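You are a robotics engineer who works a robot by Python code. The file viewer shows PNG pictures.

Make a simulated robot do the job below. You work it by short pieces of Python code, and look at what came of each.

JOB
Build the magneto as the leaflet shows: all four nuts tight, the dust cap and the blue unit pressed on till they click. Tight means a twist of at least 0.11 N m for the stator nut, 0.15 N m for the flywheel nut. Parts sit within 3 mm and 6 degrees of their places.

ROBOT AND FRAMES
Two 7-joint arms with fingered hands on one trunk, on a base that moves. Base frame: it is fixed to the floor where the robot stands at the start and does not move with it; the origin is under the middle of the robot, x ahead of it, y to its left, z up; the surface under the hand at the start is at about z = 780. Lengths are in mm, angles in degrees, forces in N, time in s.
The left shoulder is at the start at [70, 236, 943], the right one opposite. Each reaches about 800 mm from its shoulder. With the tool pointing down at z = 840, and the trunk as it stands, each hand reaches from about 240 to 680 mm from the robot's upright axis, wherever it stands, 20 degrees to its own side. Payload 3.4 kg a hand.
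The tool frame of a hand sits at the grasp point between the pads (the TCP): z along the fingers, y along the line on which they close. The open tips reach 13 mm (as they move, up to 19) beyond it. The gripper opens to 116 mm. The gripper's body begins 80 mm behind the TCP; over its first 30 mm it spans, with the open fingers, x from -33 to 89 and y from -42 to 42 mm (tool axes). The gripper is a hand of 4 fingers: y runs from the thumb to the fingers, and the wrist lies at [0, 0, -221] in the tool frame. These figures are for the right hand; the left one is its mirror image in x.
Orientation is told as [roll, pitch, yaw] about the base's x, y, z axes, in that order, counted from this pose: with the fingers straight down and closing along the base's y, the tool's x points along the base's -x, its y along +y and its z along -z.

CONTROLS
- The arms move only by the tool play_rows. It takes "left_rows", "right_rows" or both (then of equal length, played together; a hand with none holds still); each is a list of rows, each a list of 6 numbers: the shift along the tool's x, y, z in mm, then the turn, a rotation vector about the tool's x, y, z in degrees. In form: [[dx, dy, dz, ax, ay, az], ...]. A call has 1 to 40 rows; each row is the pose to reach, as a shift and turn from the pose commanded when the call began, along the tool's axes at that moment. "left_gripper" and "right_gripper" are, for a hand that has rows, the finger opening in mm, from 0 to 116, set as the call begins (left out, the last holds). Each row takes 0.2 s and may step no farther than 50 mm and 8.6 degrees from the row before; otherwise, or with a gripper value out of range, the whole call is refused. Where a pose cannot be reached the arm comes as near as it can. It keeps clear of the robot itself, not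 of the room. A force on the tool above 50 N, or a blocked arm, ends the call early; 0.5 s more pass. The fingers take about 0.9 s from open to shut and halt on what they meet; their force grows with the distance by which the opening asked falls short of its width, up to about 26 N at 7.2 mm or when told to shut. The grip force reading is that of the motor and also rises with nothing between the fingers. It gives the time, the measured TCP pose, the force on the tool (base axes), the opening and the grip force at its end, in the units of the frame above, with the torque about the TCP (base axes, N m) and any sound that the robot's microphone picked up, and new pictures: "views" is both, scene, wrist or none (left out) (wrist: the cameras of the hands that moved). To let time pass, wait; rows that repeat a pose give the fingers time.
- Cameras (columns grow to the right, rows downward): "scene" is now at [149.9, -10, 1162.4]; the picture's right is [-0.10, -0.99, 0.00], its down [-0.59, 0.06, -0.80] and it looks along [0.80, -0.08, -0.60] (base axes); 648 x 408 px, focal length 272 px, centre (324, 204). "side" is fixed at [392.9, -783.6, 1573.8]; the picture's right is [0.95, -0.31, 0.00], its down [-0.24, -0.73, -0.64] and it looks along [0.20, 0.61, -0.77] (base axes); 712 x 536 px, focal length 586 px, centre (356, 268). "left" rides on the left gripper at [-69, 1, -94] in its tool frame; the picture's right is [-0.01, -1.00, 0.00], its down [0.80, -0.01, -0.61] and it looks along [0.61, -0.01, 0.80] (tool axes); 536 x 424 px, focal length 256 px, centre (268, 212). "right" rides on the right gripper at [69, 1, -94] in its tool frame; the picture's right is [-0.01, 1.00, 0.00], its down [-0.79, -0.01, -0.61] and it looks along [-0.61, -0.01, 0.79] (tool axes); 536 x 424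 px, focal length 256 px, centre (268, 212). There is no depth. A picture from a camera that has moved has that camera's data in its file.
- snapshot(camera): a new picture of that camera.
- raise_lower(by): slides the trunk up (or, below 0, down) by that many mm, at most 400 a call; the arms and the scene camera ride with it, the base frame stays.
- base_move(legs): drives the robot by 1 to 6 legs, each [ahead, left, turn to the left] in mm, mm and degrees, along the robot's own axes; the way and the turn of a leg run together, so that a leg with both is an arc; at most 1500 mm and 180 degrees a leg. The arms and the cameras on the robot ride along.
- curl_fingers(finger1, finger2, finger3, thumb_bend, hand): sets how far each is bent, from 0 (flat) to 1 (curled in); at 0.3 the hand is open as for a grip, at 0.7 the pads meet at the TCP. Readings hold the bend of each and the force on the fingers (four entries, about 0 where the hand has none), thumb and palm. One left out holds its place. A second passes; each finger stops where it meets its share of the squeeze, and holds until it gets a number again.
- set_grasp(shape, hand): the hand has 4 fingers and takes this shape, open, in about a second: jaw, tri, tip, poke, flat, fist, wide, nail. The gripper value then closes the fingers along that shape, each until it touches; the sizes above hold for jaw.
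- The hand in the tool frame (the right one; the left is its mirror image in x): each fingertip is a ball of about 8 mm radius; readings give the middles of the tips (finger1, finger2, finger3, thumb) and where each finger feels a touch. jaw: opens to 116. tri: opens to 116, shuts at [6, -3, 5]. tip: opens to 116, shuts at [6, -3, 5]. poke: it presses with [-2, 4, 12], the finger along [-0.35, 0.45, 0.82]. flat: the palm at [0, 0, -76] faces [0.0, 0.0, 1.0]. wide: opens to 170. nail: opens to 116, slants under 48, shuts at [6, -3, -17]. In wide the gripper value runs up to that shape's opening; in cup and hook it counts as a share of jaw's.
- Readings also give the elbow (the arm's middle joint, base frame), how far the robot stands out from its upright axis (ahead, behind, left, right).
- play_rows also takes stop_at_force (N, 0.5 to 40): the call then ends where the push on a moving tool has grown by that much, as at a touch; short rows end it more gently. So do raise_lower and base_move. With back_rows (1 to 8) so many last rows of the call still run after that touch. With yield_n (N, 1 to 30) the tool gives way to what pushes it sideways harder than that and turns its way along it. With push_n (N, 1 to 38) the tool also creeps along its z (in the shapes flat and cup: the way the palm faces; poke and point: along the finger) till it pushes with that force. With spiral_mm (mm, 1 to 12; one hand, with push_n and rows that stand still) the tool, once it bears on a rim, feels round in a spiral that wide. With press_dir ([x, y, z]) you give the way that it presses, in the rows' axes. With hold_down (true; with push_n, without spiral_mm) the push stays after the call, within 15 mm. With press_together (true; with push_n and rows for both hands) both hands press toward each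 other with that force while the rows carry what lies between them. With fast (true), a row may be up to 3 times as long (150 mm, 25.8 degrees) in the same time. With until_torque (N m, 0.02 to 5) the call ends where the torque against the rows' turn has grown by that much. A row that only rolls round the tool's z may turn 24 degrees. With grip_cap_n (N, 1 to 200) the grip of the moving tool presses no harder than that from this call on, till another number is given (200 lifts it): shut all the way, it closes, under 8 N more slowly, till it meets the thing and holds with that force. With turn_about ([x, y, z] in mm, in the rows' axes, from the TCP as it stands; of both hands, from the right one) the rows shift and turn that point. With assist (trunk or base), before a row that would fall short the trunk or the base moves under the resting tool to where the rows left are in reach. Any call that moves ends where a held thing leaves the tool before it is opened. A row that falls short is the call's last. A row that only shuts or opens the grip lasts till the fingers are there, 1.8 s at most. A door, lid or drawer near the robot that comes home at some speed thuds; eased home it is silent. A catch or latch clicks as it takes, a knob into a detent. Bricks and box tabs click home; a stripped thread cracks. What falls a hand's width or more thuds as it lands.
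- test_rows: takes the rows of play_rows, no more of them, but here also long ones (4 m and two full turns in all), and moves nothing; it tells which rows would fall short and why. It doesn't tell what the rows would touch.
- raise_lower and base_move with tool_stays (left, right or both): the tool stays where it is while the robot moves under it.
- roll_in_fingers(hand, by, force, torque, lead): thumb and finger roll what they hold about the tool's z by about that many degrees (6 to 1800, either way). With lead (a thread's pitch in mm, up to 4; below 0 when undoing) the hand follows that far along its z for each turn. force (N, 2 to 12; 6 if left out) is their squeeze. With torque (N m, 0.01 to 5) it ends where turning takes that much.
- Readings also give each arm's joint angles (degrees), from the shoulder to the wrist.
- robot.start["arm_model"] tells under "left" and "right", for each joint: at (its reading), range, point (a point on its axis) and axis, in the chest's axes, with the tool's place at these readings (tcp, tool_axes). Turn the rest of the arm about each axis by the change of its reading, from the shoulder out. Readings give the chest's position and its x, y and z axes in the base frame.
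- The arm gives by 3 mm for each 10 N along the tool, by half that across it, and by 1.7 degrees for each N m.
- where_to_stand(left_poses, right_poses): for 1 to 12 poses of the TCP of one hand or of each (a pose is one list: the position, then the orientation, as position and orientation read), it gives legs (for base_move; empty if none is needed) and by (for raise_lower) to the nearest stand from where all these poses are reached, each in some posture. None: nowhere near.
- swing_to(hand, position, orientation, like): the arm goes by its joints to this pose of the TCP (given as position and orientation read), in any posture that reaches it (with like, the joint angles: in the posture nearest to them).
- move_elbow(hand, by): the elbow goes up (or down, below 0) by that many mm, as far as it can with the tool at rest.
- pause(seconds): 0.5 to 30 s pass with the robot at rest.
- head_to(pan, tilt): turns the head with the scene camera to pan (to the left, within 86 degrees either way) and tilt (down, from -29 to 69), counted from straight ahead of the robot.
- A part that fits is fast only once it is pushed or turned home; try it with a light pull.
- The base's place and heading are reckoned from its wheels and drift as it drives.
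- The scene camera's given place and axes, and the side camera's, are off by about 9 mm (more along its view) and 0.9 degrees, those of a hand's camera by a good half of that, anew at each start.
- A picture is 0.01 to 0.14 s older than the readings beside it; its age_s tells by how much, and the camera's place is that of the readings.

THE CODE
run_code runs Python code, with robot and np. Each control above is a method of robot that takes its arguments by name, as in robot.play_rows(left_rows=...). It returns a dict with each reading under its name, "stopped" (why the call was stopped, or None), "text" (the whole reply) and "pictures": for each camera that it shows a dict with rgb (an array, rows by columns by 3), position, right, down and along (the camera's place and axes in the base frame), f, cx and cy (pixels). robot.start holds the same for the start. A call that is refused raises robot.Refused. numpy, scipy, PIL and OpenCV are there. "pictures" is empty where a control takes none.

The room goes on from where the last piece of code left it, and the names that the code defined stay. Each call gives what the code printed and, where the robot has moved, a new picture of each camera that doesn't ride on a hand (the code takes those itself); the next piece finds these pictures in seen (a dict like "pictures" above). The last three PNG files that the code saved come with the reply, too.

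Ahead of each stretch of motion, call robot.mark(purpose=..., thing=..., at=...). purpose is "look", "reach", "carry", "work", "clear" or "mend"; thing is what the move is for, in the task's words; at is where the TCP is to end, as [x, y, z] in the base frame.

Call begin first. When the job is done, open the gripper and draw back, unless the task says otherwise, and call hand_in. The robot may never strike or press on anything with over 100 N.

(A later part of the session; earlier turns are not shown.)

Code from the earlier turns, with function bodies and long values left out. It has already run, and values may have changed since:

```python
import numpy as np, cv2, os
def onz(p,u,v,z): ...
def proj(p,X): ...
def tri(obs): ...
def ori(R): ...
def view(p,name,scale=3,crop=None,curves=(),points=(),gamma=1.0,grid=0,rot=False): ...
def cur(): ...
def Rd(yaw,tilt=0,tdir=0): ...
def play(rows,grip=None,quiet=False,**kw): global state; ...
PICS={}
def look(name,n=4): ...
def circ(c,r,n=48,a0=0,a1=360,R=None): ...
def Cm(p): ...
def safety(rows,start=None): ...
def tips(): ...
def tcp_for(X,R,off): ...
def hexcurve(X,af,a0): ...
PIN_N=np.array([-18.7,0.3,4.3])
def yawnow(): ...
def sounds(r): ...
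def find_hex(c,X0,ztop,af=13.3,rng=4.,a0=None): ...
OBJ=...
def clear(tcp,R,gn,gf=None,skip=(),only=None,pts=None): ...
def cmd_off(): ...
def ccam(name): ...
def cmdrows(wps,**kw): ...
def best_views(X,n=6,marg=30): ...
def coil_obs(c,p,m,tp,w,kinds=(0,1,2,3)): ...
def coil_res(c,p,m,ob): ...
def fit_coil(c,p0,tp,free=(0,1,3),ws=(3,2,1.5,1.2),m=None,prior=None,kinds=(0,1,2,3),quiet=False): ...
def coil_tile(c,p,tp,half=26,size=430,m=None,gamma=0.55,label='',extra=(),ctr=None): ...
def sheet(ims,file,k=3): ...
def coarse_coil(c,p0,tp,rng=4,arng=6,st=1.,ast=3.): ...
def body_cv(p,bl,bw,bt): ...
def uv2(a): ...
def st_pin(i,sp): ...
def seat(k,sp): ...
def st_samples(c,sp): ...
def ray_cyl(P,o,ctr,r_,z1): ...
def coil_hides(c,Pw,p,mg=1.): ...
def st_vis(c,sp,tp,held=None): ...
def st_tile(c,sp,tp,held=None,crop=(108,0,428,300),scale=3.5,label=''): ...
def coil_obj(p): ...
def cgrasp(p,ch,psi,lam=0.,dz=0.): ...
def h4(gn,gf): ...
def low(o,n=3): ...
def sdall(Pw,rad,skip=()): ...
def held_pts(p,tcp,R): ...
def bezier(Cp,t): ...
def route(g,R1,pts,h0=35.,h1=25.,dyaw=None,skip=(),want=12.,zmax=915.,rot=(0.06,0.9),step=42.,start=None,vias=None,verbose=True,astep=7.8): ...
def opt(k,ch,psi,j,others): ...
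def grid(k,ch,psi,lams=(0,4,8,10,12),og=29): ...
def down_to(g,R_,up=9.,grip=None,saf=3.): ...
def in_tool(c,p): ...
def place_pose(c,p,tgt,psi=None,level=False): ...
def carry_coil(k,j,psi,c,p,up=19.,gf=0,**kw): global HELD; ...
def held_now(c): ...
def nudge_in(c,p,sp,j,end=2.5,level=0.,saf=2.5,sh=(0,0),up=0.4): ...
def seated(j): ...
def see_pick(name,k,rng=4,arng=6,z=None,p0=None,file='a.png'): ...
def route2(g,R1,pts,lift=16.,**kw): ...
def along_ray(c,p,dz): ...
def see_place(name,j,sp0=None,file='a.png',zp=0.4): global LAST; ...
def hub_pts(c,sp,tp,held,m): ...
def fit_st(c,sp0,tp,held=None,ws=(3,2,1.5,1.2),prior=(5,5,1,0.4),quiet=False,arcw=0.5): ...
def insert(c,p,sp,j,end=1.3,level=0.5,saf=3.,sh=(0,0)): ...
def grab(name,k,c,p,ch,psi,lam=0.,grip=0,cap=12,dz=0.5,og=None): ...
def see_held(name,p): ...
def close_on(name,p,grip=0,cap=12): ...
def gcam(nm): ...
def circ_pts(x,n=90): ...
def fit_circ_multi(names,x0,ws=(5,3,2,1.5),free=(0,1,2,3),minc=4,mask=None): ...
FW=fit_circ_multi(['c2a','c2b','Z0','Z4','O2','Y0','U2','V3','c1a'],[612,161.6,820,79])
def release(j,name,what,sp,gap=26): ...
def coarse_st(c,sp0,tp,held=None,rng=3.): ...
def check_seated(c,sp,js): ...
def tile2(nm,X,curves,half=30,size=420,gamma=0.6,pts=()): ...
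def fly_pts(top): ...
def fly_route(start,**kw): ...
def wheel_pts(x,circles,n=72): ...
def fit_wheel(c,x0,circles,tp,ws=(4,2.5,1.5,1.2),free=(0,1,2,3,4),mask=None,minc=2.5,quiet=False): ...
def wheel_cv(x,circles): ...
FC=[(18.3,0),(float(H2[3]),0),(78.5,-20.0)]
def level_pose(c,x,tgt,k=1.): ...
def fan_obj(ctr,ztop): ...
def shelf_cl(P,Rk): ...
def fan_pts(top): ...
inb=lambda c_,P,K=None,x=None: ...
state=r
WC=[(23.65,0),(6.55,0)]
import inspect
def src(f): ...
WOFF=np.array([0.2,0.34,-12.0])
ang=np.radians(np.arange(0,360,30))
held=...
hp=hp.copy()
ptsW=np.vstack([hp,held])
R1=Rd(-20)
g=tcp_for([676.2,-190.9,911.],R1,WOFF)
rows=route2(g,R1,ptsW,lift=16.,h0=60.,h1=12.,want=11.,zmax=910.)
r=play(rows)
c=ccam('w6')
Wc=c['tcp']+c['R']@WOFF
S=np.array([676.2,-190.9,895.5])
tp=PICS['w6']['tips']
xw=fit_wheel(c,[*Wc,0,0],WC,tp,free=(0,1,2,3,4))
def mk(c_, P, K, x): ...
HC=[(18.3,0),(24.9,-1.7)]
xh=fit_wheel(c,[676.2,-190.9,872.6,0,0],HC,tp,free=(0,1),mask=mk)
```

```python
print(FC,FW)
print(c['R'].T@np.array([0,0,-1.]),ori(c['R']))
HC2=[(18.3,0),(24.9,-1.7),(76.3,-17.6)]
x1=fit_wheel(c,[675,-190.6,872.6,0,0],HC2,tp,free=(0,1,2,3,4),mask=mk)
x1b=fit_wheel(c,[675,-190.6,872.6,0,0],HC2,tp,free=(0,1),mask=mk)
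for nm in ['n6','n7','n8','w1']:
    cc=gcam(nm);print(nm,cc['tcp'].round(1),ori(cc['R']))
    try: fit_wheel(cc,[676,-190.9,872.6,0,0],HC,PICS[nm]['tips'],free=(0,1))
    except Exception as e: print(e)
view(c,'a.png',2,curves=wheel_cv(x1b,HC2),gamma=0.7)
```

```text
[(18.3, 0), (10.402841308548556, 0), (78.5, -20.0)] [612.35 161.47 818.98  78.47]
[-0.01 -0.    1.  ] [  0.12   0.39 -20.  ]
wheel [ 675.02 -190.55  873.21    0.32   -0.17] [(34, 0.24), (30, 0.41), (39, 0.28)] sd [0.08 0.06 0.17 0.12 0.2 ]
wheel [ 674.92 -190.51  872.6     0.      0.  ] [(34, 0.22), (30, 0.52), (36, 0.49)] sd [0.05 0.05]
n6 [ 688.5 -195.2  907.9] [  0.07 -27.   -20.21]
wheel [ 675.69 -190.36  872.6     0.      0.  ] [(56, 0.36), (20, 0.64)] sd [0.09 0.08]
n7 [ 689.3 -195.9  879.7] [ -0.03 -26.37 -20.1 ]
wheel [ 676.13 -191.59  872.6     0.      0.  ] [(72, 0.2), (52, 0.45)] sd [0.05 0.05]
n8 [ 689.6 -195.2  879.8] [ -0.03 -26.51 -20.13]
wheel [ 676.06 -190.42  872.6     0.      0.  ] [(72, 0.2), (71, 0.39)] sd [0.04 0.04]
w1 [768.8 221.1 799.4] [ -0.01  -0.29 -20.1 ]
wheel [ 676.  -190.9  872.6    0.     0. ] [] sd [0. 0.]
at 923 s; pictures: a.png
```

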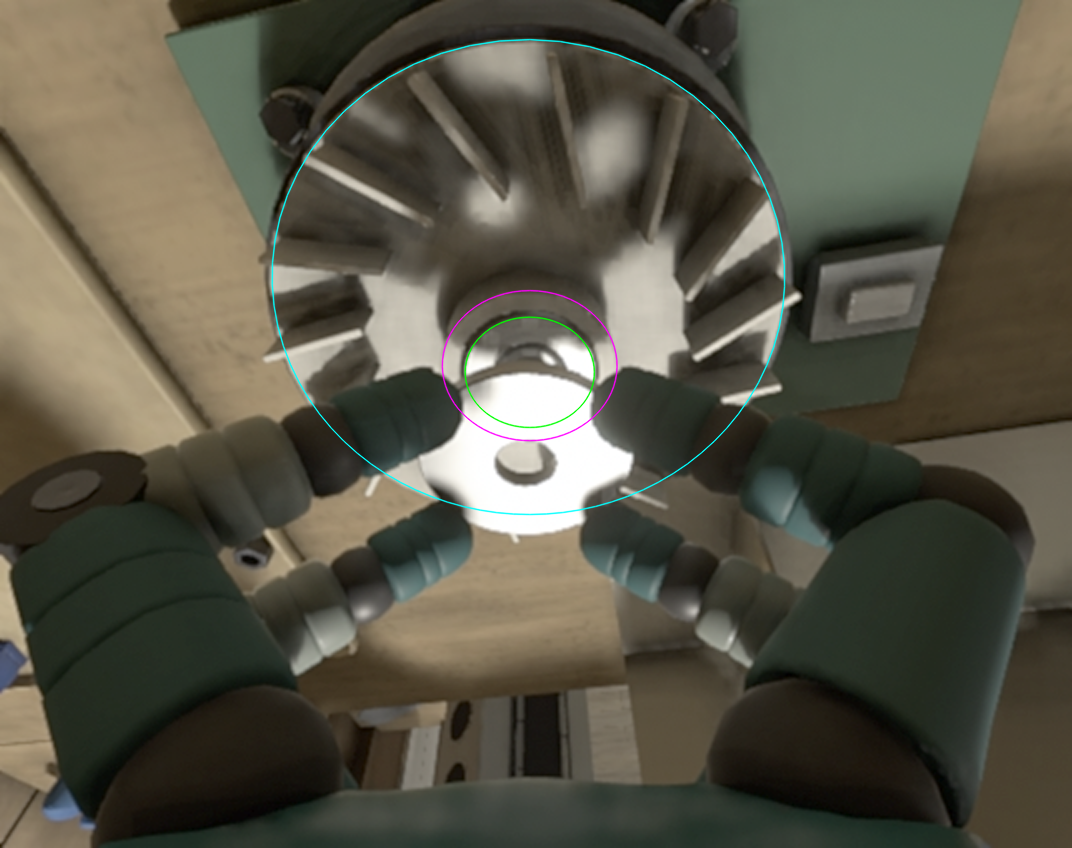

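```python
p0=c['tcp'].copy();g=p0+np.array([-1.85,-0.05,-9.3])
rows=cmdrows([(p0+[-1.85,-0.05,-5],None,6),(g,None,5)],ease=False)
r=play(rows,stop_at_force=2.5,quiet=True);sounds(r);print(r['stopped'],state['left_position'],state['left_ft_force'],state['left_finger forces'])
look('w7',5);c=ccam('w7');tp=PICS['w7']['tips']
Wc=c['tcp']+c['R']@np.array([0,0.3,-11.6])
xw=fit_wheel(c,[*Wc,0,0],WC,tp,free=(0,1,2,3,4))
xw2=fit_wheel(c,[*Wc,0,0],WC,tp,free=(0,1,2))
x1=fit_wheel(c,[675,-190.6,872.6,0,0],HC2,tp,free=(0,1,2,3,4),mask=mk)
print(c['tcp'],Wc)
S=np.array([x1[0],x1[1],x1[2]+23.2])
sheet([tile2(c,Wc,[],half=14,size=600),tile2(c,Wc,wheel_cv(xw,WC)+[circ(S,5.35)],half=14,size=600)],'a.png',2)
```

```text
None [675.3, -190.8, 890.8] [0.5, 0.2, -1.0] [4.7, 5.2, 5.0, 0.1, 4.2, 0.0]
wheel [ 676.69 -191.24  904.17   -1.11   -1.61] [(27, 0.17), (54, 0.12)] sd [0.38 0.15 0.46 0.63 0.4 ]
wheel [ 674.9  -190.56  901.99    0.      0.  ] [(33, 0.15), (49, 0.27)] sd [0.16 0.08 0.18]
wheel [ 675.51 -190.39  873.23    0.17    0.03] [(25, 0.24), (24, 0.45), (37, 0.16)] sd [0.07 0.09 0.14 0.15 0.17]
[ 675.13 -191.21  890.85] [ 675.31 -190.94  902.45]
at 924 s; pictures: scene, side, a.png
```

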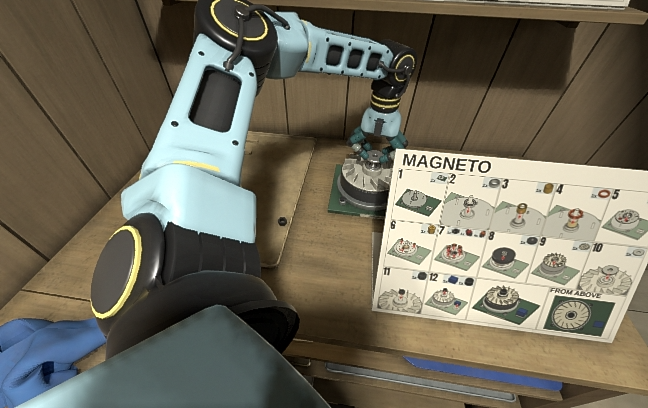

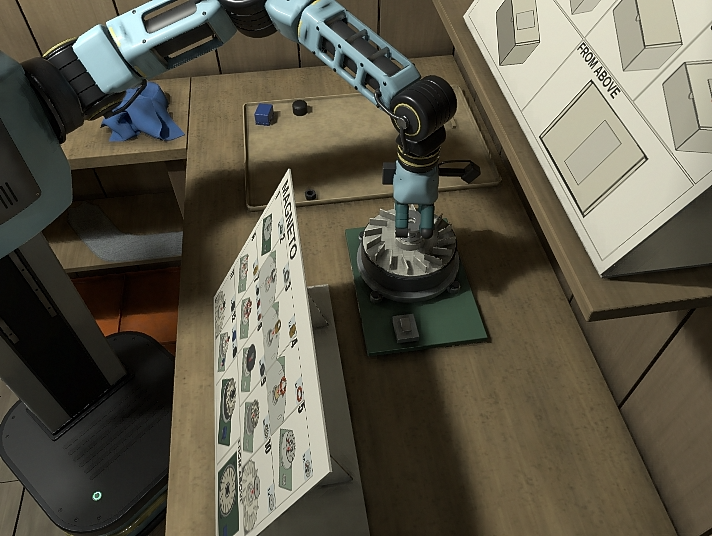

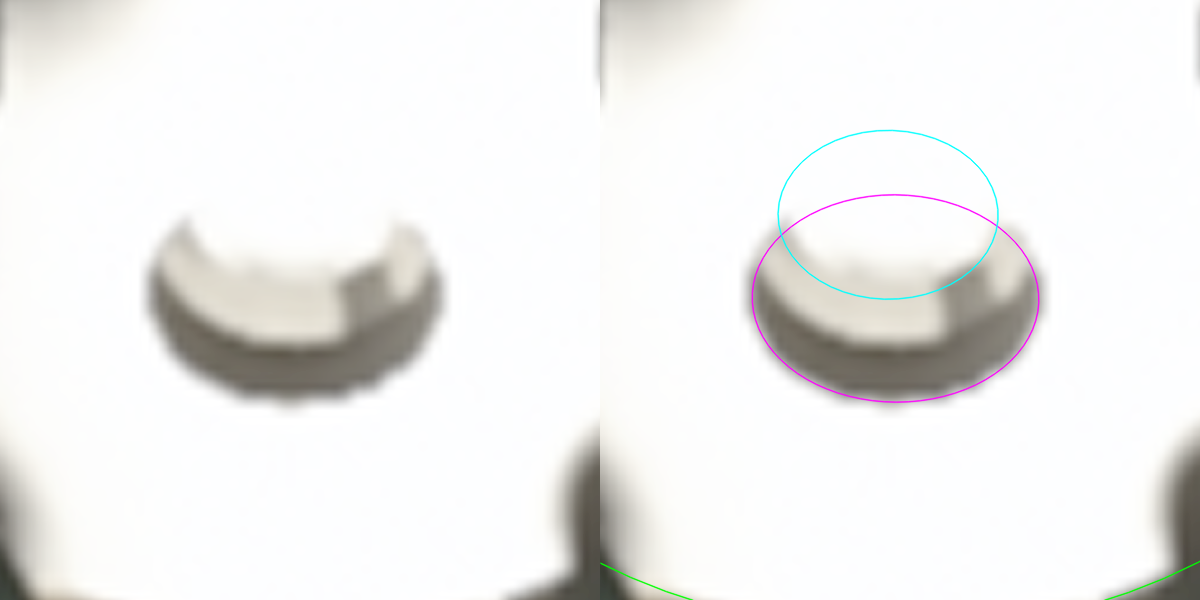

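```python
p0=c['tcp'].copy();d=np.array([0.45,0.25,0])
rows=cmdrows([(p0+d+[0,0,-1.0],None,2),(p0+d+[0,0,-7],None,2.0),(p0+d+[0,0,-21],None,5),(p0+d+[0,0,-27.0],None,2)],ease=False)
r=play(rows,stop_at_force=2.0,quiet=True);sounds(r);print(r['stopped'],state['left_position'],state['left_ft_force'],state['left_finger forces'],tips().tolist())
look('w8',5);c=ccam('w8');tp=PICS['w8']['tips']
Wc=c['tcp']+c['R']@np.array([0,0.3,-11.6])
xw=fit_wheel(c,[*Wc,0,0],WC,tp,free=(0,1,2,3,4))
print(c['tcp'],Wc)
sheet([tile2(c,Wc,[],half=34,size=600),tile2(c,Wc,wheel_cv(xw,WC)+[circ(S,5.35)],half=34,size=600)],'a.png',2)
```

```text
stopped in row 10 (left hand): the force on the tool changed by as much as was asked; the commanded pose now lies on the row's line, as far along as the tool got [676.6, -190.7, 865.9] [-1.4, -0.9, -0.6] [4.8, 5.1, 6.0, 0.1, 5.1, 0.1] [[-18.9, 19.6, -17.4], [18.7, 19.4, -17.7], [18.3, -20.1, -18.2], [-19.4, -19.6, -17.3]]
wheel [ 674.02 -189.91  875.25    1.4     0.76] [(29, 0.2), (43, 0.39)] sd [0.28 0.11 0.32 0.5  0.46]
[ 675.7 -190.7  866.1] [ 675.84 -190.44  877.7 ]
at 927 s; pictures: scene, side, a.png
```

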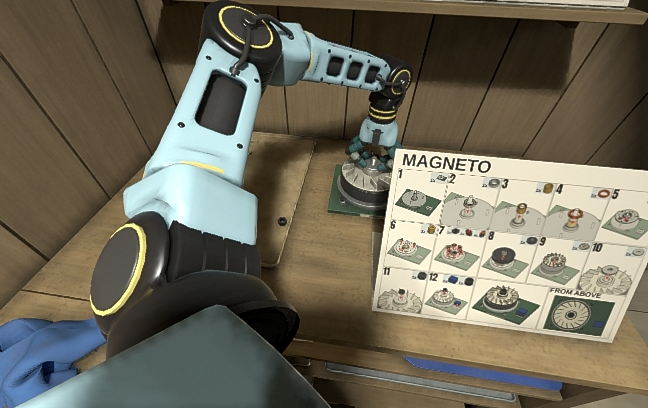

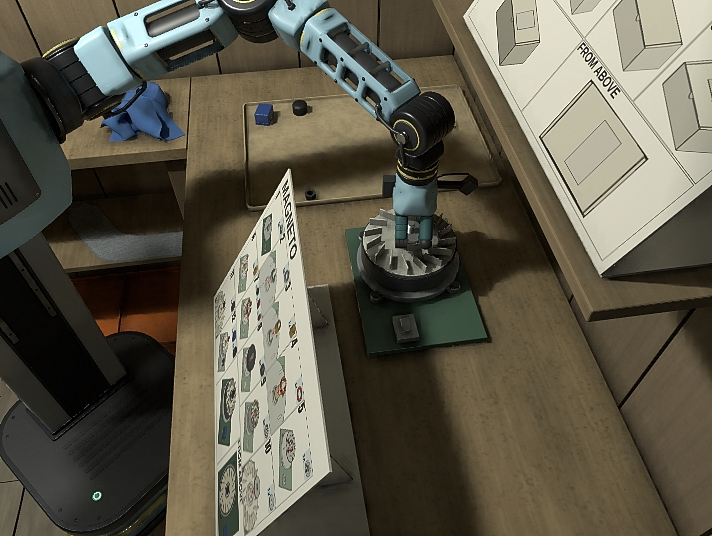

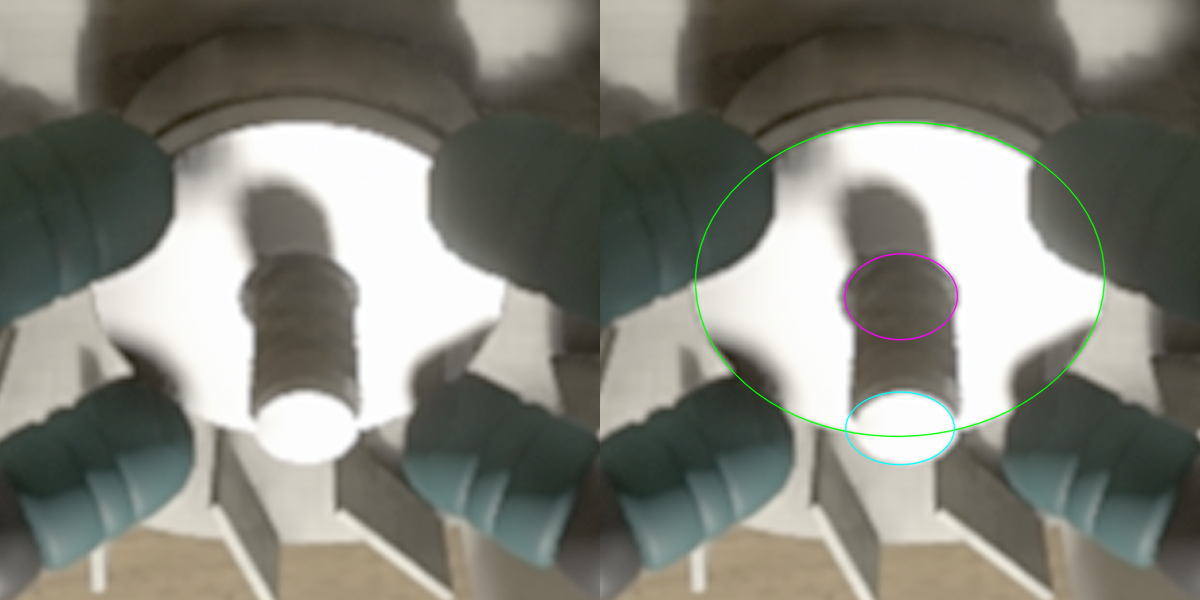

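```python
p0=c['tcp'].copy();d=np.array([-0.5,-0.4,0])
rows=cmdrows([(p0+d+[0,0,-0.6],None,1),(p0+d+[0,0,-2.0],None,0.7)],ease=False)
r=play(rows,stop_at_force=2.5,quiet=True);sounds(r);print(r['stopped'],state['left_position'],state['left_ft_force'],state['left_finger forces'],tips().tolist())
look('w9',4);c=ccam('w9');print(c['tcp'])
robot.mark(purpose='clear',thing='washer',at=[float(c['tcp'][0]),float(c['tcp'][1]),905.])
r=play([[0,0,-0.5,0,0,0],[0,0,-1.5,0,0,0],[0,0,-2.5,0,0,0],[0,0,-3,0,0,0]],grip=42,quiet=True);sounds(r)
print(r['stopped'],state['left_position'],state['left_ft_force'],state['left_finger forces'],tips().tolist(),state['left_finger_gap'])
look('w10',4);c=ccam('w10');tp=PICS['w10']['tips']
Wc=np.array([675.5,-190.6,876.5])
xw=fit_wheel(c,[*Wc,0,0],WC[:1],tp,free=(0,1,2))
sheet([tile2('w9',Wc,[],half=34,size=600),tile2(c,Wc,wheel_cv(xw,WC)+[circ(S,5.35)],half=34,size=600)],'a.png',2)
```

```text
stopped in row 3 (left hand): the force on the tool changed by as much as was asked; the commanded pose now lies on the row's line, as far along as the tool got [675.9, -191.7, 865.7] [0.3, 0.6, 0.4] [5.3, 5.5, 5.7, 0.0, 5.0, 0.1] [[-18.9, 19.6, -17.4], [18.7, 19.4, -17.7], [18.3, -20.1, -18.2], [-19.4, -19.6, -17.3]]
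[ 675.45 -191.2   866.35]
None [676.1, -191.2, 869.7] [0.6, 0.2, 0.4] [0.1, 0.0, 0.0, 0.1, 0.1, 0.0] [[-19.4, 27.0, -16.2], [19.3, 27.1, -14.9], [19.1, -26.6, -14.7], [-19.2, -27.3, -14.1]] 41.1
wheel [ 674.16 -190.68  876.02    0.      0.  ] [(58, 0.18)] sd [0.11 0.08 0.18]
at 930 s; pictures: scene, side, a.png
```

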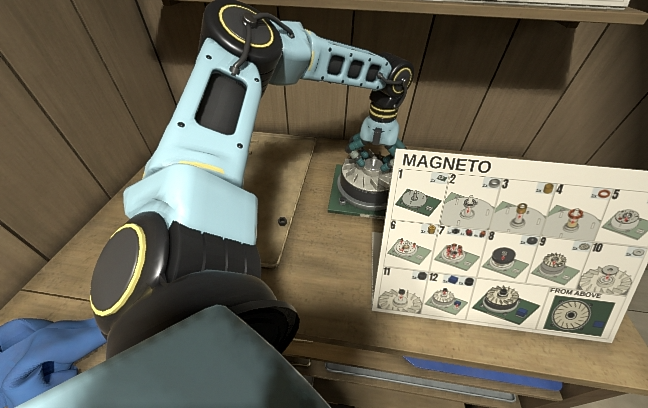

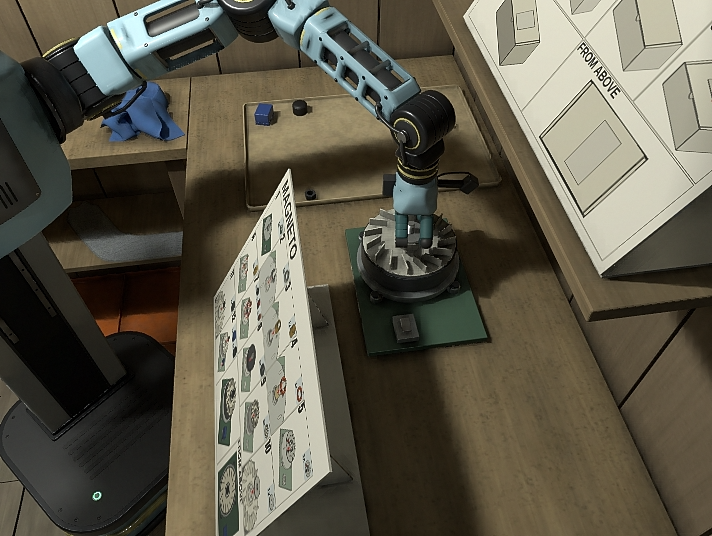

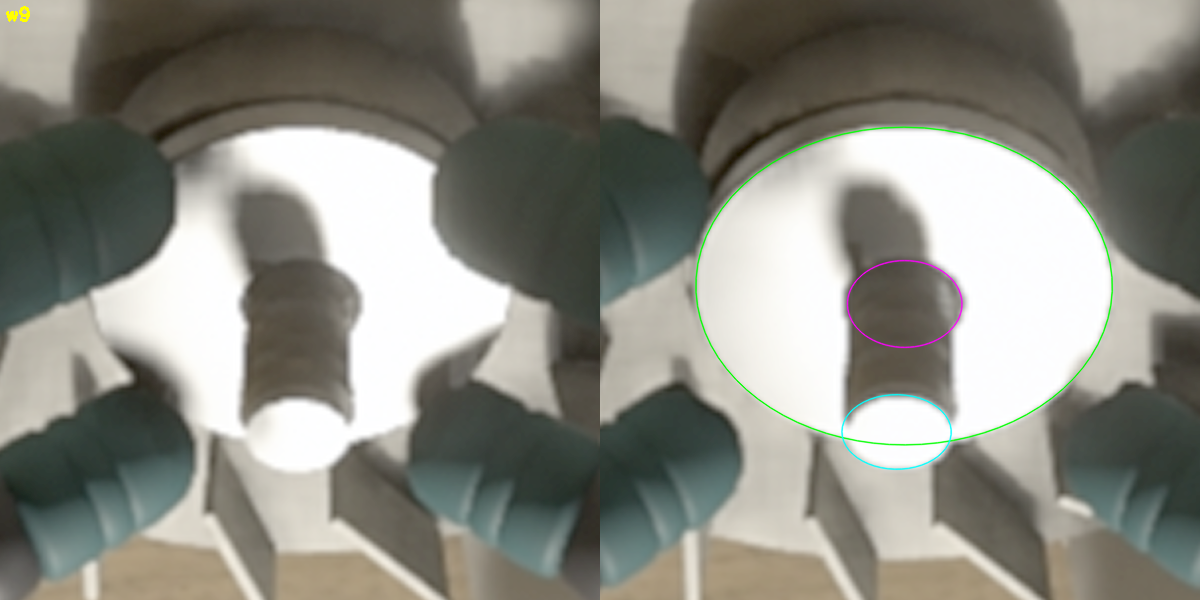

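```python
Xn=np.array([564.8,34.1,792.])
bv=best_views(Xn,10,marg=15);print(bv)
sheet([tile2(k,Xn,[],half=24,size=400,gamma=0.45) for _,k,_,_ in bv[:9]],'a.png',3)
print([ (k,ori(gcam(k)['R']).round(0).tolist(),gcam(k)['position'].round(0).tolist()) for _,k,_,_ in bv[:9]])
print([k for k in PICS if PICS[k]['rgb'].shape[1]!=536])
```

```text
[(134, 'c4b', 394, 208), (134, 'c4c', 394, 208), (135, 'c5b', 102, 222), (135, 'c5c', 101, 222), (155, 'Z4', 34, 319), (155, 'Z5', 33, 320), (155, 'c4a', 378, 174), (157, 'c5a', 123, 193), (162, 'c6a', 485, 198), (163, 'c3a', 21, 202)]
[('c4b', [0.0, 8.0, -69.0], [661.0, -29.0, 887.0]), ('c4c', [0.0, 8.0, -69.0], [662.0, -29.0, 888.0]), ('c5b', [-0.0, -0.0, -123.0], [445.0, 10.0, 899.0]), ('c5c', [-0.0, -0.0, -123.0], [446.0, 10.0, 899.0]), ('Z4', [0.0, -19.0, 76.0], [728.0, 107.0, 920.0]), ('Z5', [0.0, -19.0, 76.0], [728.0, 107.0, 920.0]), ('c4a', [-0.0, 8.0, -69.0], [661.0, -27.0, 916.0]), ('c5a', [0.0, 0.0, -122.0], [444.0, 10.0, 925.0]), ('c6a', [0.0, -0.0, 38.0], [549.0, 199.0, 925.0])]
[]
at 930 s; pictures: a.png
```

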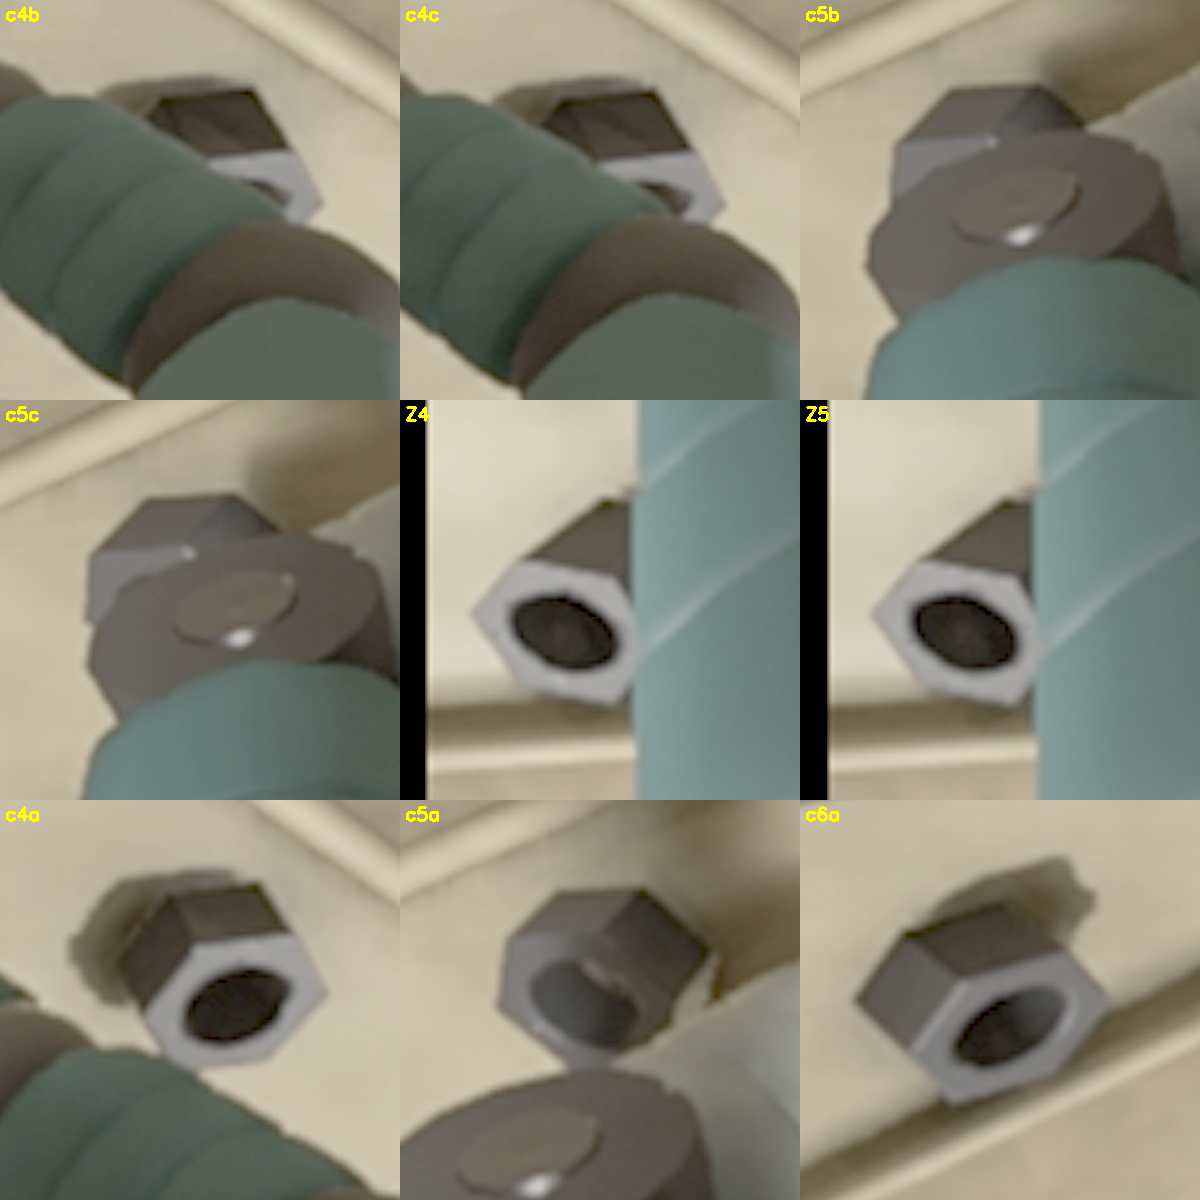

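```python
def tpx(nm,X,pt,half,size):
    c_=gcam(nm) if isinstance(nm,str) else nm;d=(np.array(X[:3])-c_['position'])@c_['along'];u,v=proj(c_,X[:3]);h=half*c_['f']/d;k=2*h/size
    return u-h+(pt[0]+.5)*k,v-h+(pt[1]+.5)*k
hole={'c4a':(236,206),'c5a':(183,205),'c6a':(210,228),'Z4':(164,234)}
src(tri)
ob=[(gcam(k),*tpx(k,Xn,p,24,400)) for k,p in hole.items()]
print(tri(ob))
for k in hole:
    for z in (795.5,797):
        Q=onz(gcam(k),*tpx(k,Xn,hole[k],24,400),z);print(k,z,Q.round(1),find_hex(gcam(k),Q,z,af=18.3,rng=2.))
```

```text
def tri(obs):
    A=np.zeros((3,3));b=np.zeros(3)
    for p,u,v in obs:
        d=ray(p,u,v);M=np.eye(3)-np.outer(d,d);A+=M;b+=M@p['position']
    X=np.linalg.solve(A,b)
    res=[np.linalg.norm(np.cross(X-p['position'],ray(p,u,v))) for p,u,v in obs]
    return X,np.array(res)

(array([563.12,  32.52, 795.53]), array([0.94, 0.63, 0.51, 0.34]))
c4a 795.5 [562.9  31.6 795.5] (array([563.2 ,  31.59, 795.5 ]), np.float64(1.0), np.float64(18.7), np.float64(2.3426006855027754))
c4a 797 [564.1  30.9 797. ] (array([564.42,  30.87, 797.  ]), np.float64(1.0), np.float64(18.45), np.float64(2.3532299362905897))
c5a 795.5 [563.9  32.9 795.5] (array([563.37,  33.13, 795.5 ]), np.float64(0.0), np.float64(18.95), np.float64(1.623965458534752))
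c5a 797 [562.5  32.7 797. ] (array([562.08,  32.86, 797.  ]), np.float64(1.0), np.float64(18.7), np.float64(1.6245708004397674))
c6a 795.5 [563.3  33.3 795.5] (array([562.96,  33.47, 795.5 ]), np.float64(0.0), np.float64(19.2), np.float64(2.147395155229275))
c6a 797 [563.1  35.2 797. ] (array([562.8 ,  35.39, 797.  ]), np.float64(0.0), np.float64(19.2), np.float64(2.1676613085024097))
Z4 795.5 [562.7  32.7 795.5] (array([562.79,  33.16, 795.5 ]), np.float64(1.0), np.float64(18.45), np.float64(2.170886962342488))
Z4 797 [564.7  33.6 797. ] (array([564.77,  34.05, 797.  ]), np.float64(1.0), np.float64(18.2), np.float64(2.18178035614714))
at 930 s; pictures: none, as the robot has not moved
```

```python
OBJ['shaft'].append(('cyl',np.array([676.2,-191.2]),23.8,780,876.6))
OBJ['fnut']=[('cyl',(563.1,32.6),11,783,795.5)]
XN=np.array([563.1,32.6,794.4])
R1=Rd(-89.5);g=tcp_for(XN+[0,0,26],R1,PIN_N);print(g,PIN_N)
hp,_=h4(40,40);hp=hp.copy();hp[:,2]-=14
rows=route2(g,R1,hp,lift=26.,h0=20.,h1=45.,want=12.,zmax=910.)
print(len(rows),safety(rows))
for gap in (28,30,34):
    print(gap,low(clear(tcp_for(XN,R1,PIN_N),R1,gap,gap,pts=h4(gap,gap)),4))
```

```text
[562.64  51.3  824.7 ] [-18.7   0.3   4.3]
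route rows 12 slack -0.1 mid-clear 12.0 len 291 zmax 905 ends 19.1 29.9 safety (26, 52)  mid [[629.0, -119.0, 890.0], [604.0, -47.0, 867.0], [575.0, 24.0, 847.0]]
every row is in reach [-1.2 -0.6 -0.8]
14 (26, 52)
28 [(0.2, 'floor', 0), (2.7, 'fnut', 0), (3.6, 'rim', 3), (116.1, 'shaft', 4)]
30 [(0.1, 'floor', 0), (3.4, 'rim', 3), (3.7, 'fnut', 0), (116.1, 'shaft', 4)]
34 [(-0.2, 'floor', 0), (3.0, 'rim', 3), (5.7, 'fnut', 0), (116.1, 'shaft', 4)]
at 930 s; pictures: scene, side
```

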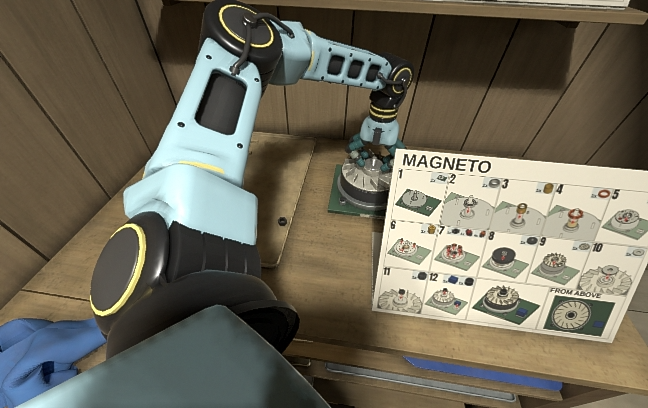

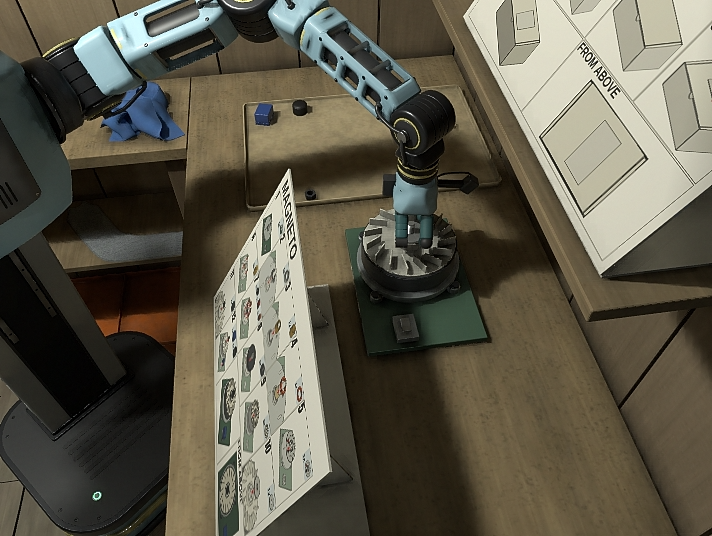

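```python
robot.mark(purpose='reach',thing='flywheel nut',at=[562.6,51.3,798.7])
r=play(rows);sounds(r)
r=robot.set_grasp(shape='tip',hand='left');state=r;print(tips().tolist(),state['left_position'])
look('k1',5);c=ccam('k1')
Q,a0,af,sc=find_hex(c,np.array([563.1,32.6,795.5]),795.5,af=18.6,rng=3.5);print(Q,a0,af,sc,c['tcp'])
sheet([tile2(c,Q,[],half=22,size=600,gamma=0.45),tile2(c,Q,[hexcurve(Q,af,a0),hexcurve(Q-[0,0,12],af,a0),circ(Q,6.3)],half=22,size=600,gamma=0.45)],'a.png',2)
view(c,'b.png',2,gamma=0.7)
```

```text
stopped: None | clock 933.2 | position [561.8, 51.1, 823.1] | orientation [-0.1, 0.0, -89.3] | ft_force [0.0, 0.2, 0.3] | moment [0.0, 0.0, -0.05] | finger_gap 41.3 | grasp_force 0.1 | joint angles [-51.1, 47.2, 61.3, 125.4, -110.0, 105.6, -124.3] | elbow [369.3, 279.2, 971.3]
    left joints allow a turn about the tool's z of : [50.0, -300.0]
[[-19.0, 64.4, 5.1], [19.0, 63.3, 5.1], [18.7, -62.6, 6.2], [-18.6, -64.6, 4.7]] [561.8, 51.5, 823.1]
[563.9  33.4 795.5] 0.0 18.75 2.2748392410025784 [561.88  50.97 824.28]
at 934 s; pictures: scene, side, a.png, b.png
```

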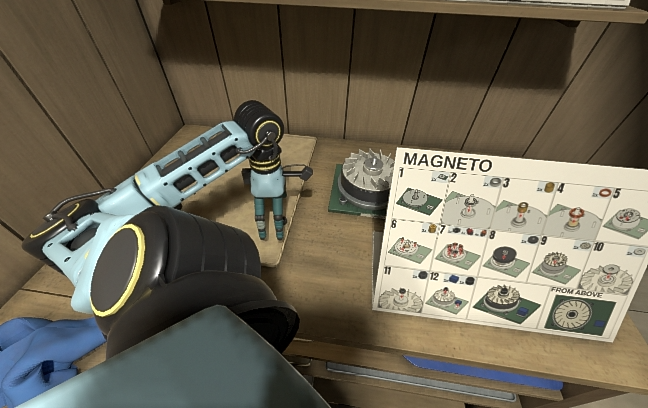

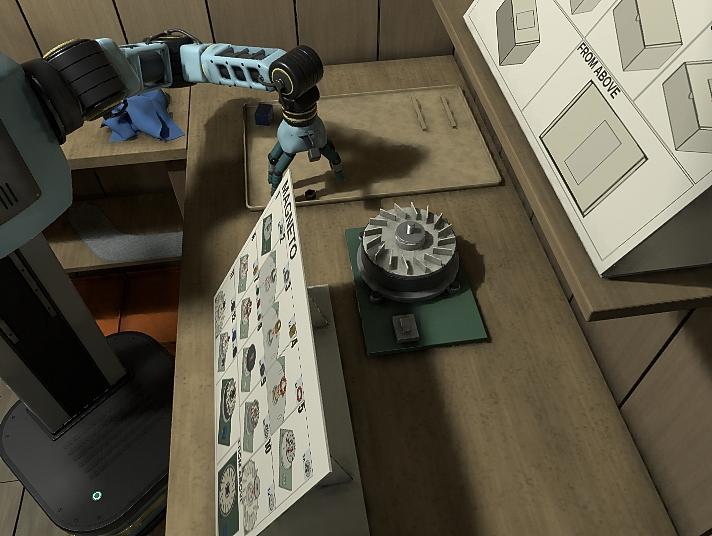

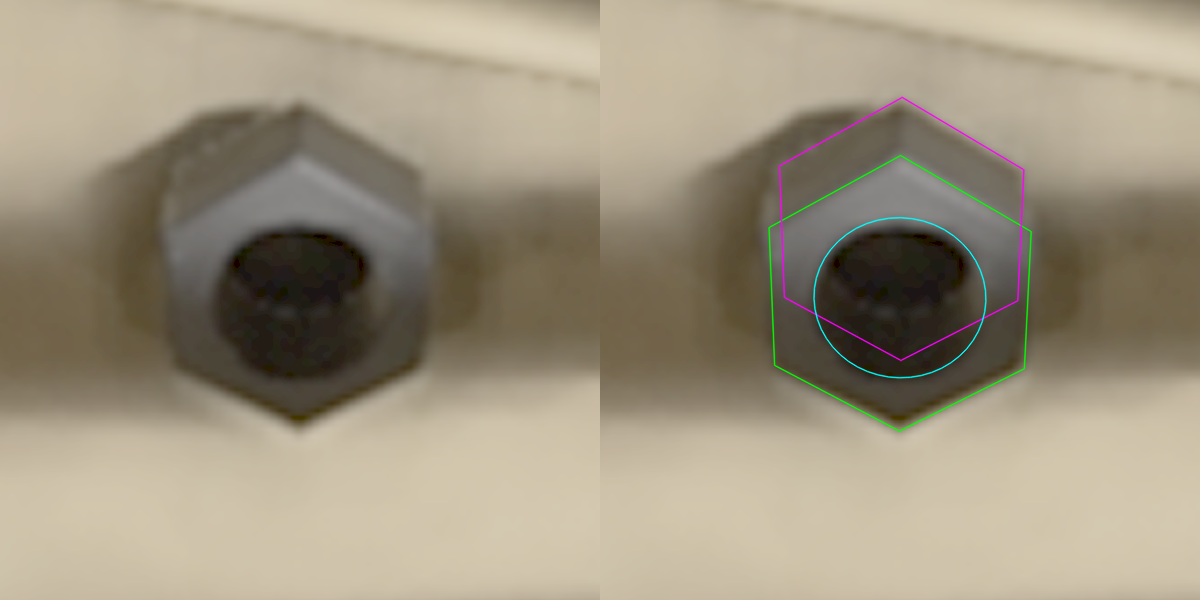

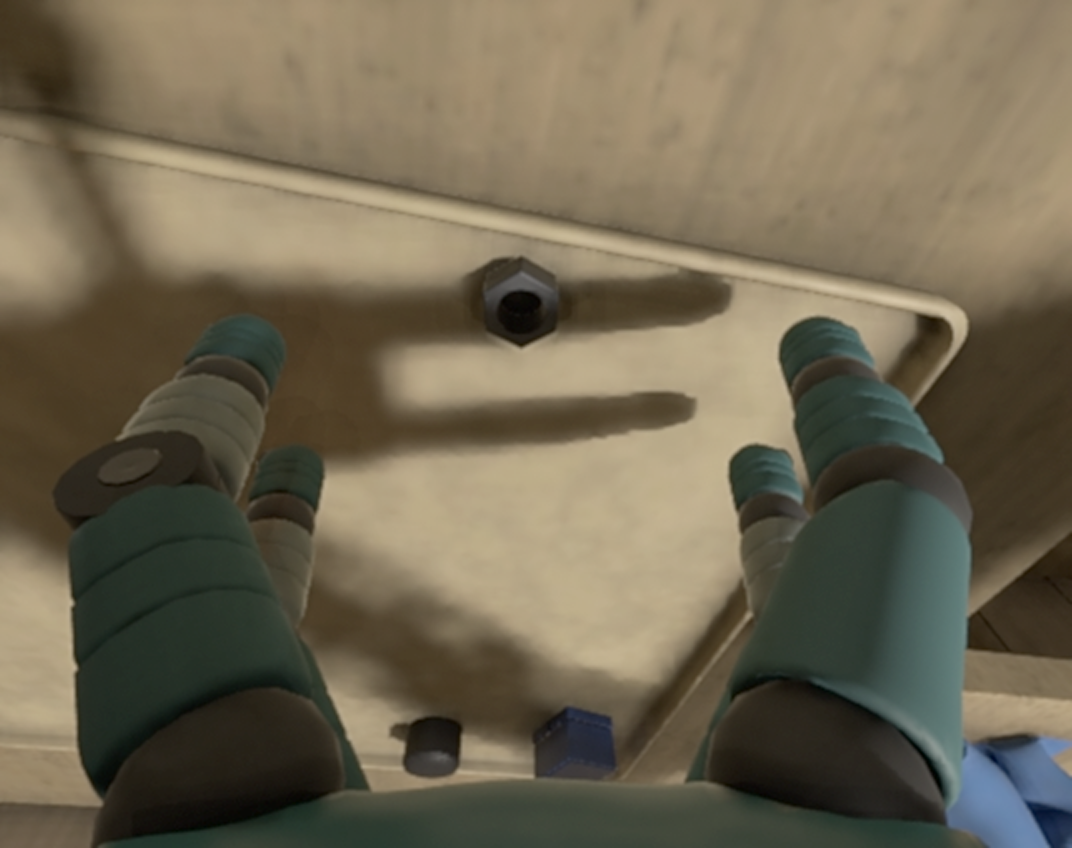

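```python
XN=np.array([563.8,33.3,794.2]);R1=Rd(-90);g=tcp_for(XN,R1,PIN_N)
rows=cmdrows([(g+[0,0,13],R1,3.5),(g+[0,0,3],R1,5),(g,R1,2)],ease=False)
r=play(rows,grip=29,stop_at_force=3.0,quiet=True);sounds(r);print(r['stopped'],state['left_position'],state['left_ft_force'],state['left_finger forces'],tips().tolist())
look('k2',5);c=ccam('k2')
Q,a0,af,sc=find_hex(c,np.array([563.8,33.3,795.5]),795.5,af=18.6,rng=2.5);print(Q,a0,af,sc,c['tcp'],'nut top in tool',c['R'].T@(Q-c['tcp']))
sheet([tile2(c,Q,[],half=28,size=600,gamma=0.45),tile2(c,Q,[hexcurve(Q,af,a0),hexcurve(Q-[0,0,12],af,a0),circ(Q,6.3)],half=28,size=600,gamma=0.45)],'a.png',2)
```

```text
None [564.4, 52.6, 798.1] [0.1, 0.3, -0.4] [0.1, 0.0, 0.0, 0.0, 0.0, 0.0] [[-19.1, 23.1, 5.3], [18.9, 23.1, 4.6], [19.5, -23.2, 4.8], [-19.2, -22.0, 4.9]]
[563.6  31.5 795.5] 0.0 18.5 2.414106414472522 [563.98  51.98 797.9 ] nut top in tool [-20.48  -0.3    2.4 ]
at 936 s; pictures: scene, side, a.png
```

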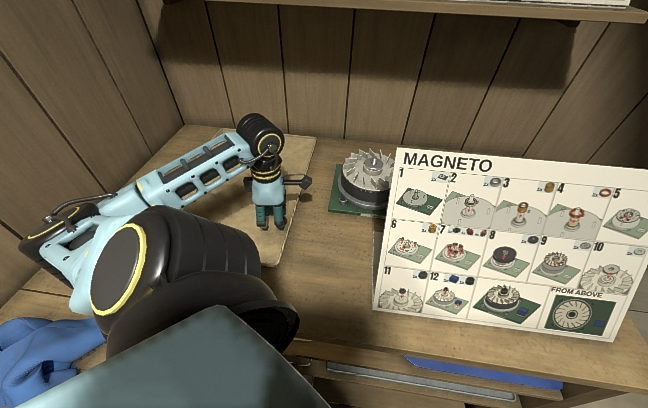

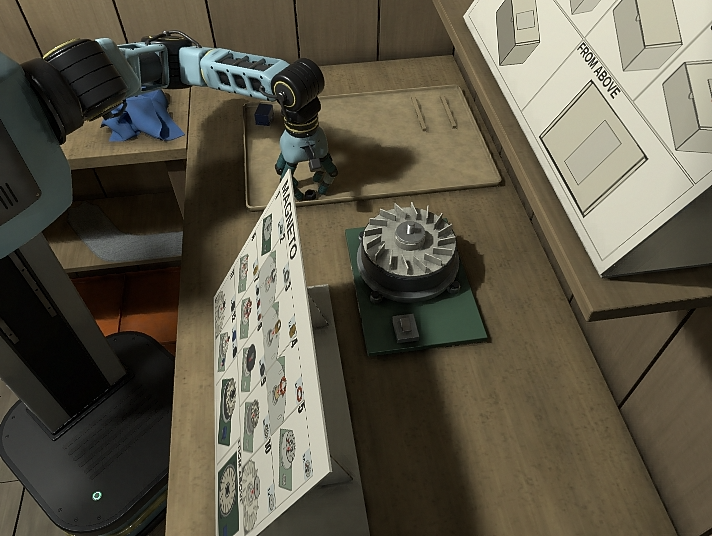

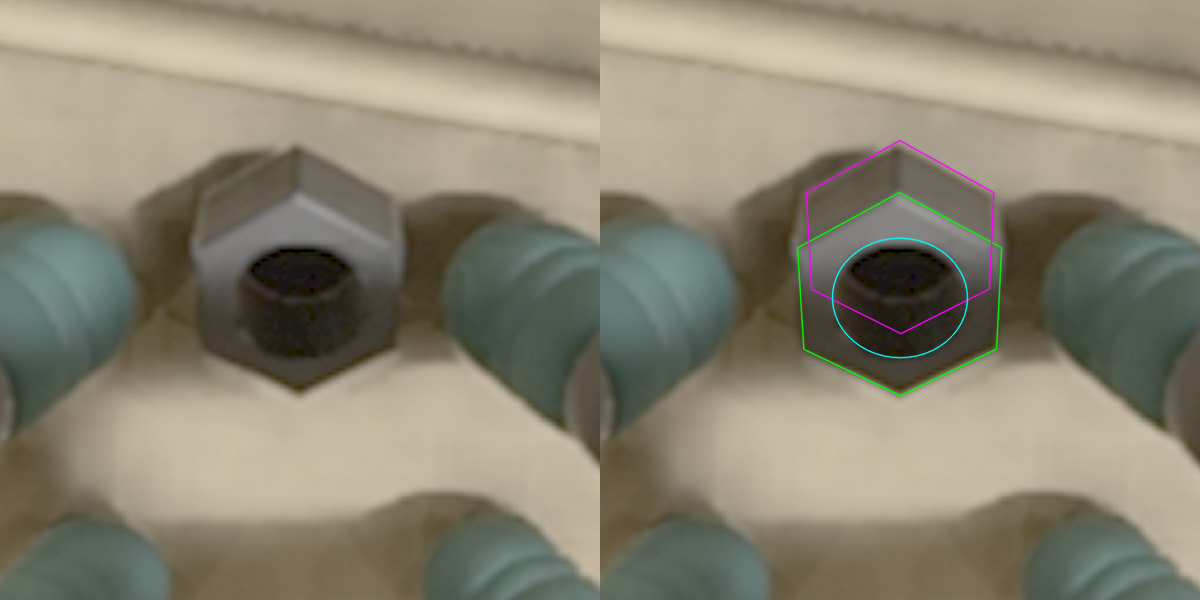

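```python
rows=[[-0.6,-0.3,0.6,0,0,0],[-1.1,-0.5,1.3,0,0,0],[-1.1,-0.5,2.0,0,0,0],[-1.1,-0.5,2.7,0,0,0]]
r=play(rows,stop_at_force=2.0,quiet=True);print(r['stopped'],state['left_position'],cur()[0]+cmd_off(),state['left_ft_force'],state['left_finger forces'])
up=-0.6 if r['stopped'] else 0.
r=play([[0,0,up,0,0,0]]*6,grip=0,grip_cap_n=10,quiet=True);print(r['stopped'],state['left_position'],state['left_ft_force'],state['left_finger forces'],tips().tolist(),state.get('left_touch'),state['left_finger_gap'])
look('k3',5);c=ccam('k3')
Q,a0,af,sc=find_hex(c,c['tcp']+c['R']@np.array([-19,0,2.]),c['tcp'][2]-2.,af=18.6,rng=2.5);print(Q,a0,af,sc,c['tcp'],'nut top in tool',c['R'].T@(Q-c['tcp']))
sheet([tile2(c,Q,[],half=22,size=600,gamma=0.45),tile2(c,Q,[hexcurve(Q,af,a0),hexcurve(Q-[0,0,12],af,a0),circ(Q,6.3)],half=22,size=600,gamma=0.45)],'a.png',2)
```

```text
stopped in row 4 (left hand): the force on the tool changed by as much as was asked; the commanded pose now lies on the row's line, as far along as the tool got [564.1, 51.5, 798.7] [563.31  50.83 797.05] [-0.5, 0.3, -0.2] [0.0, 0.0, 0.0, 0.0, 0.0, 0.0]
None [564.0, 51.6, 798.7] [0.0, -1.3, 0.2] [10.2, 0.1, 0.0, 0.0, 10.3, 0.0] [[-19.3, 15.2, 5.1], [19.2, 5.9, 3.7], [19.0, -6.2, 4.5], [-18.6, -12.9, 4.4]] [[-18.3, 9.1, 4.3], None, None, [-19.1, -10.0, 3.9]] 10.0
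[562.91  31.93 796.17] 0.0 18.5 2.041679192741914 [562.48  50.93 798.17] nut top in tool [-19.     0.5    2.01]
at 939 s; pictures: scene, side, a.png
```

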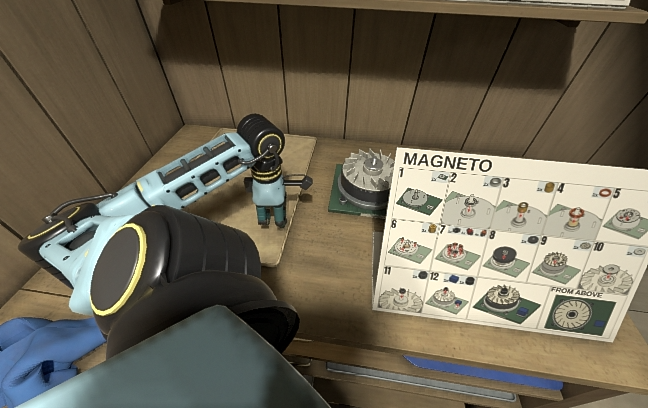

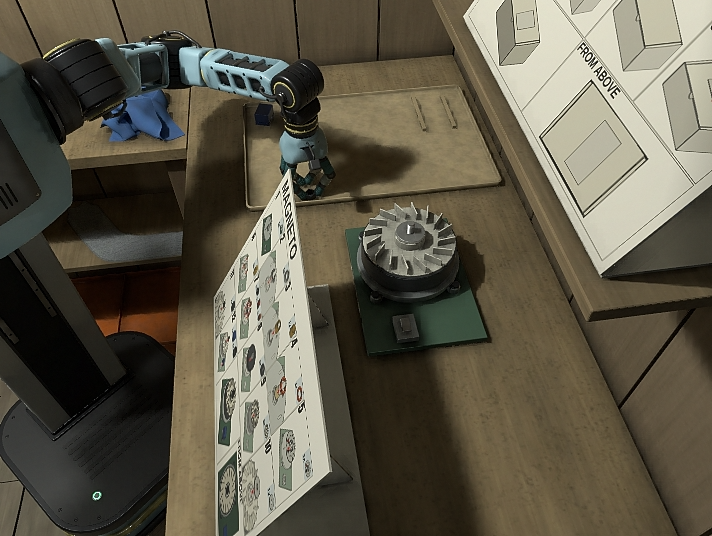

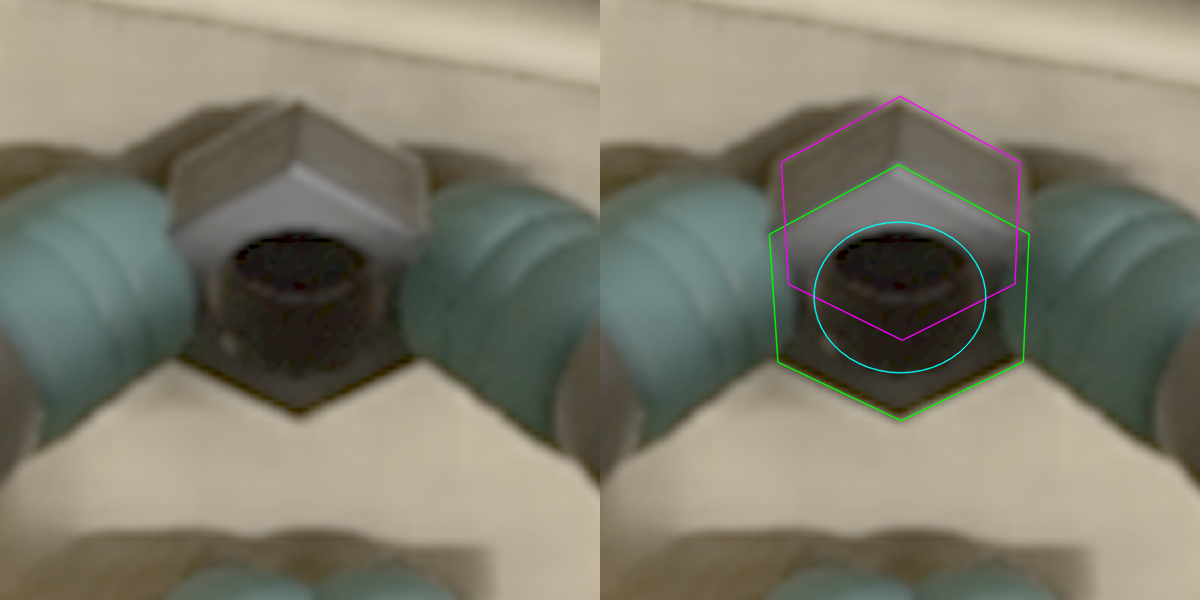

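```python
FO=np.array([-19.0,0.4,2.5])   # nut top centre in the tool frame
OBJ.pop('fnut',None)
held=np.array([[FO[0]+6*np.cos(a),FO[1]+6*np.sin(a),9.5,5.] for a in np.radians(np.arange(0,360,60))]+[[FO[0],FO[1],9.5,5.]])
ptsN=np.vstack([h4(15,0)[0],held])
for yaw in (50,65):
    R1=Rd(yaw);g=tcp_for([675.8,-190.8,916.5],R1,FO);print(g)
    try:
        rows=route2(g,R1,ptsN,lift=16.,h0=70.,h1=4.,want=8.,zmax=921.,dyaw=yaw+90.)
        print(len(rows),safety(rows))
    except Exception as e: print('ERR',e)
```

```text
[ 663.89 -205.61  919.  ]
route rows 21 slack -0.1 mid-clear 24.0 len 367 zmax 919 ends 9.4 7.5 safety (14, 20)  mid [[548.0, -7.0, 862.0], [548.0, -74.0, 900.0], [600.0, -140.0, 914.0]]
every row is in reach [ 0.3 -0.8 -0.4]
22 (13, 21)
[ 668.13 -208.19  919.  ]
route rows 23 slack -0.1 mid-clear 26.6 len 386 zmax 919 ends 9.4 7.5 safety (12, 15)  mid [[557.0, -10.0, 859.0], [537.0, -76.0, 900.0], [601.0, -148.0, 915.0]]
every row is in reach [ 0.3 -0.4 -0.4]
24 (10, 17)
at 939 s; pictures: scene, side
```

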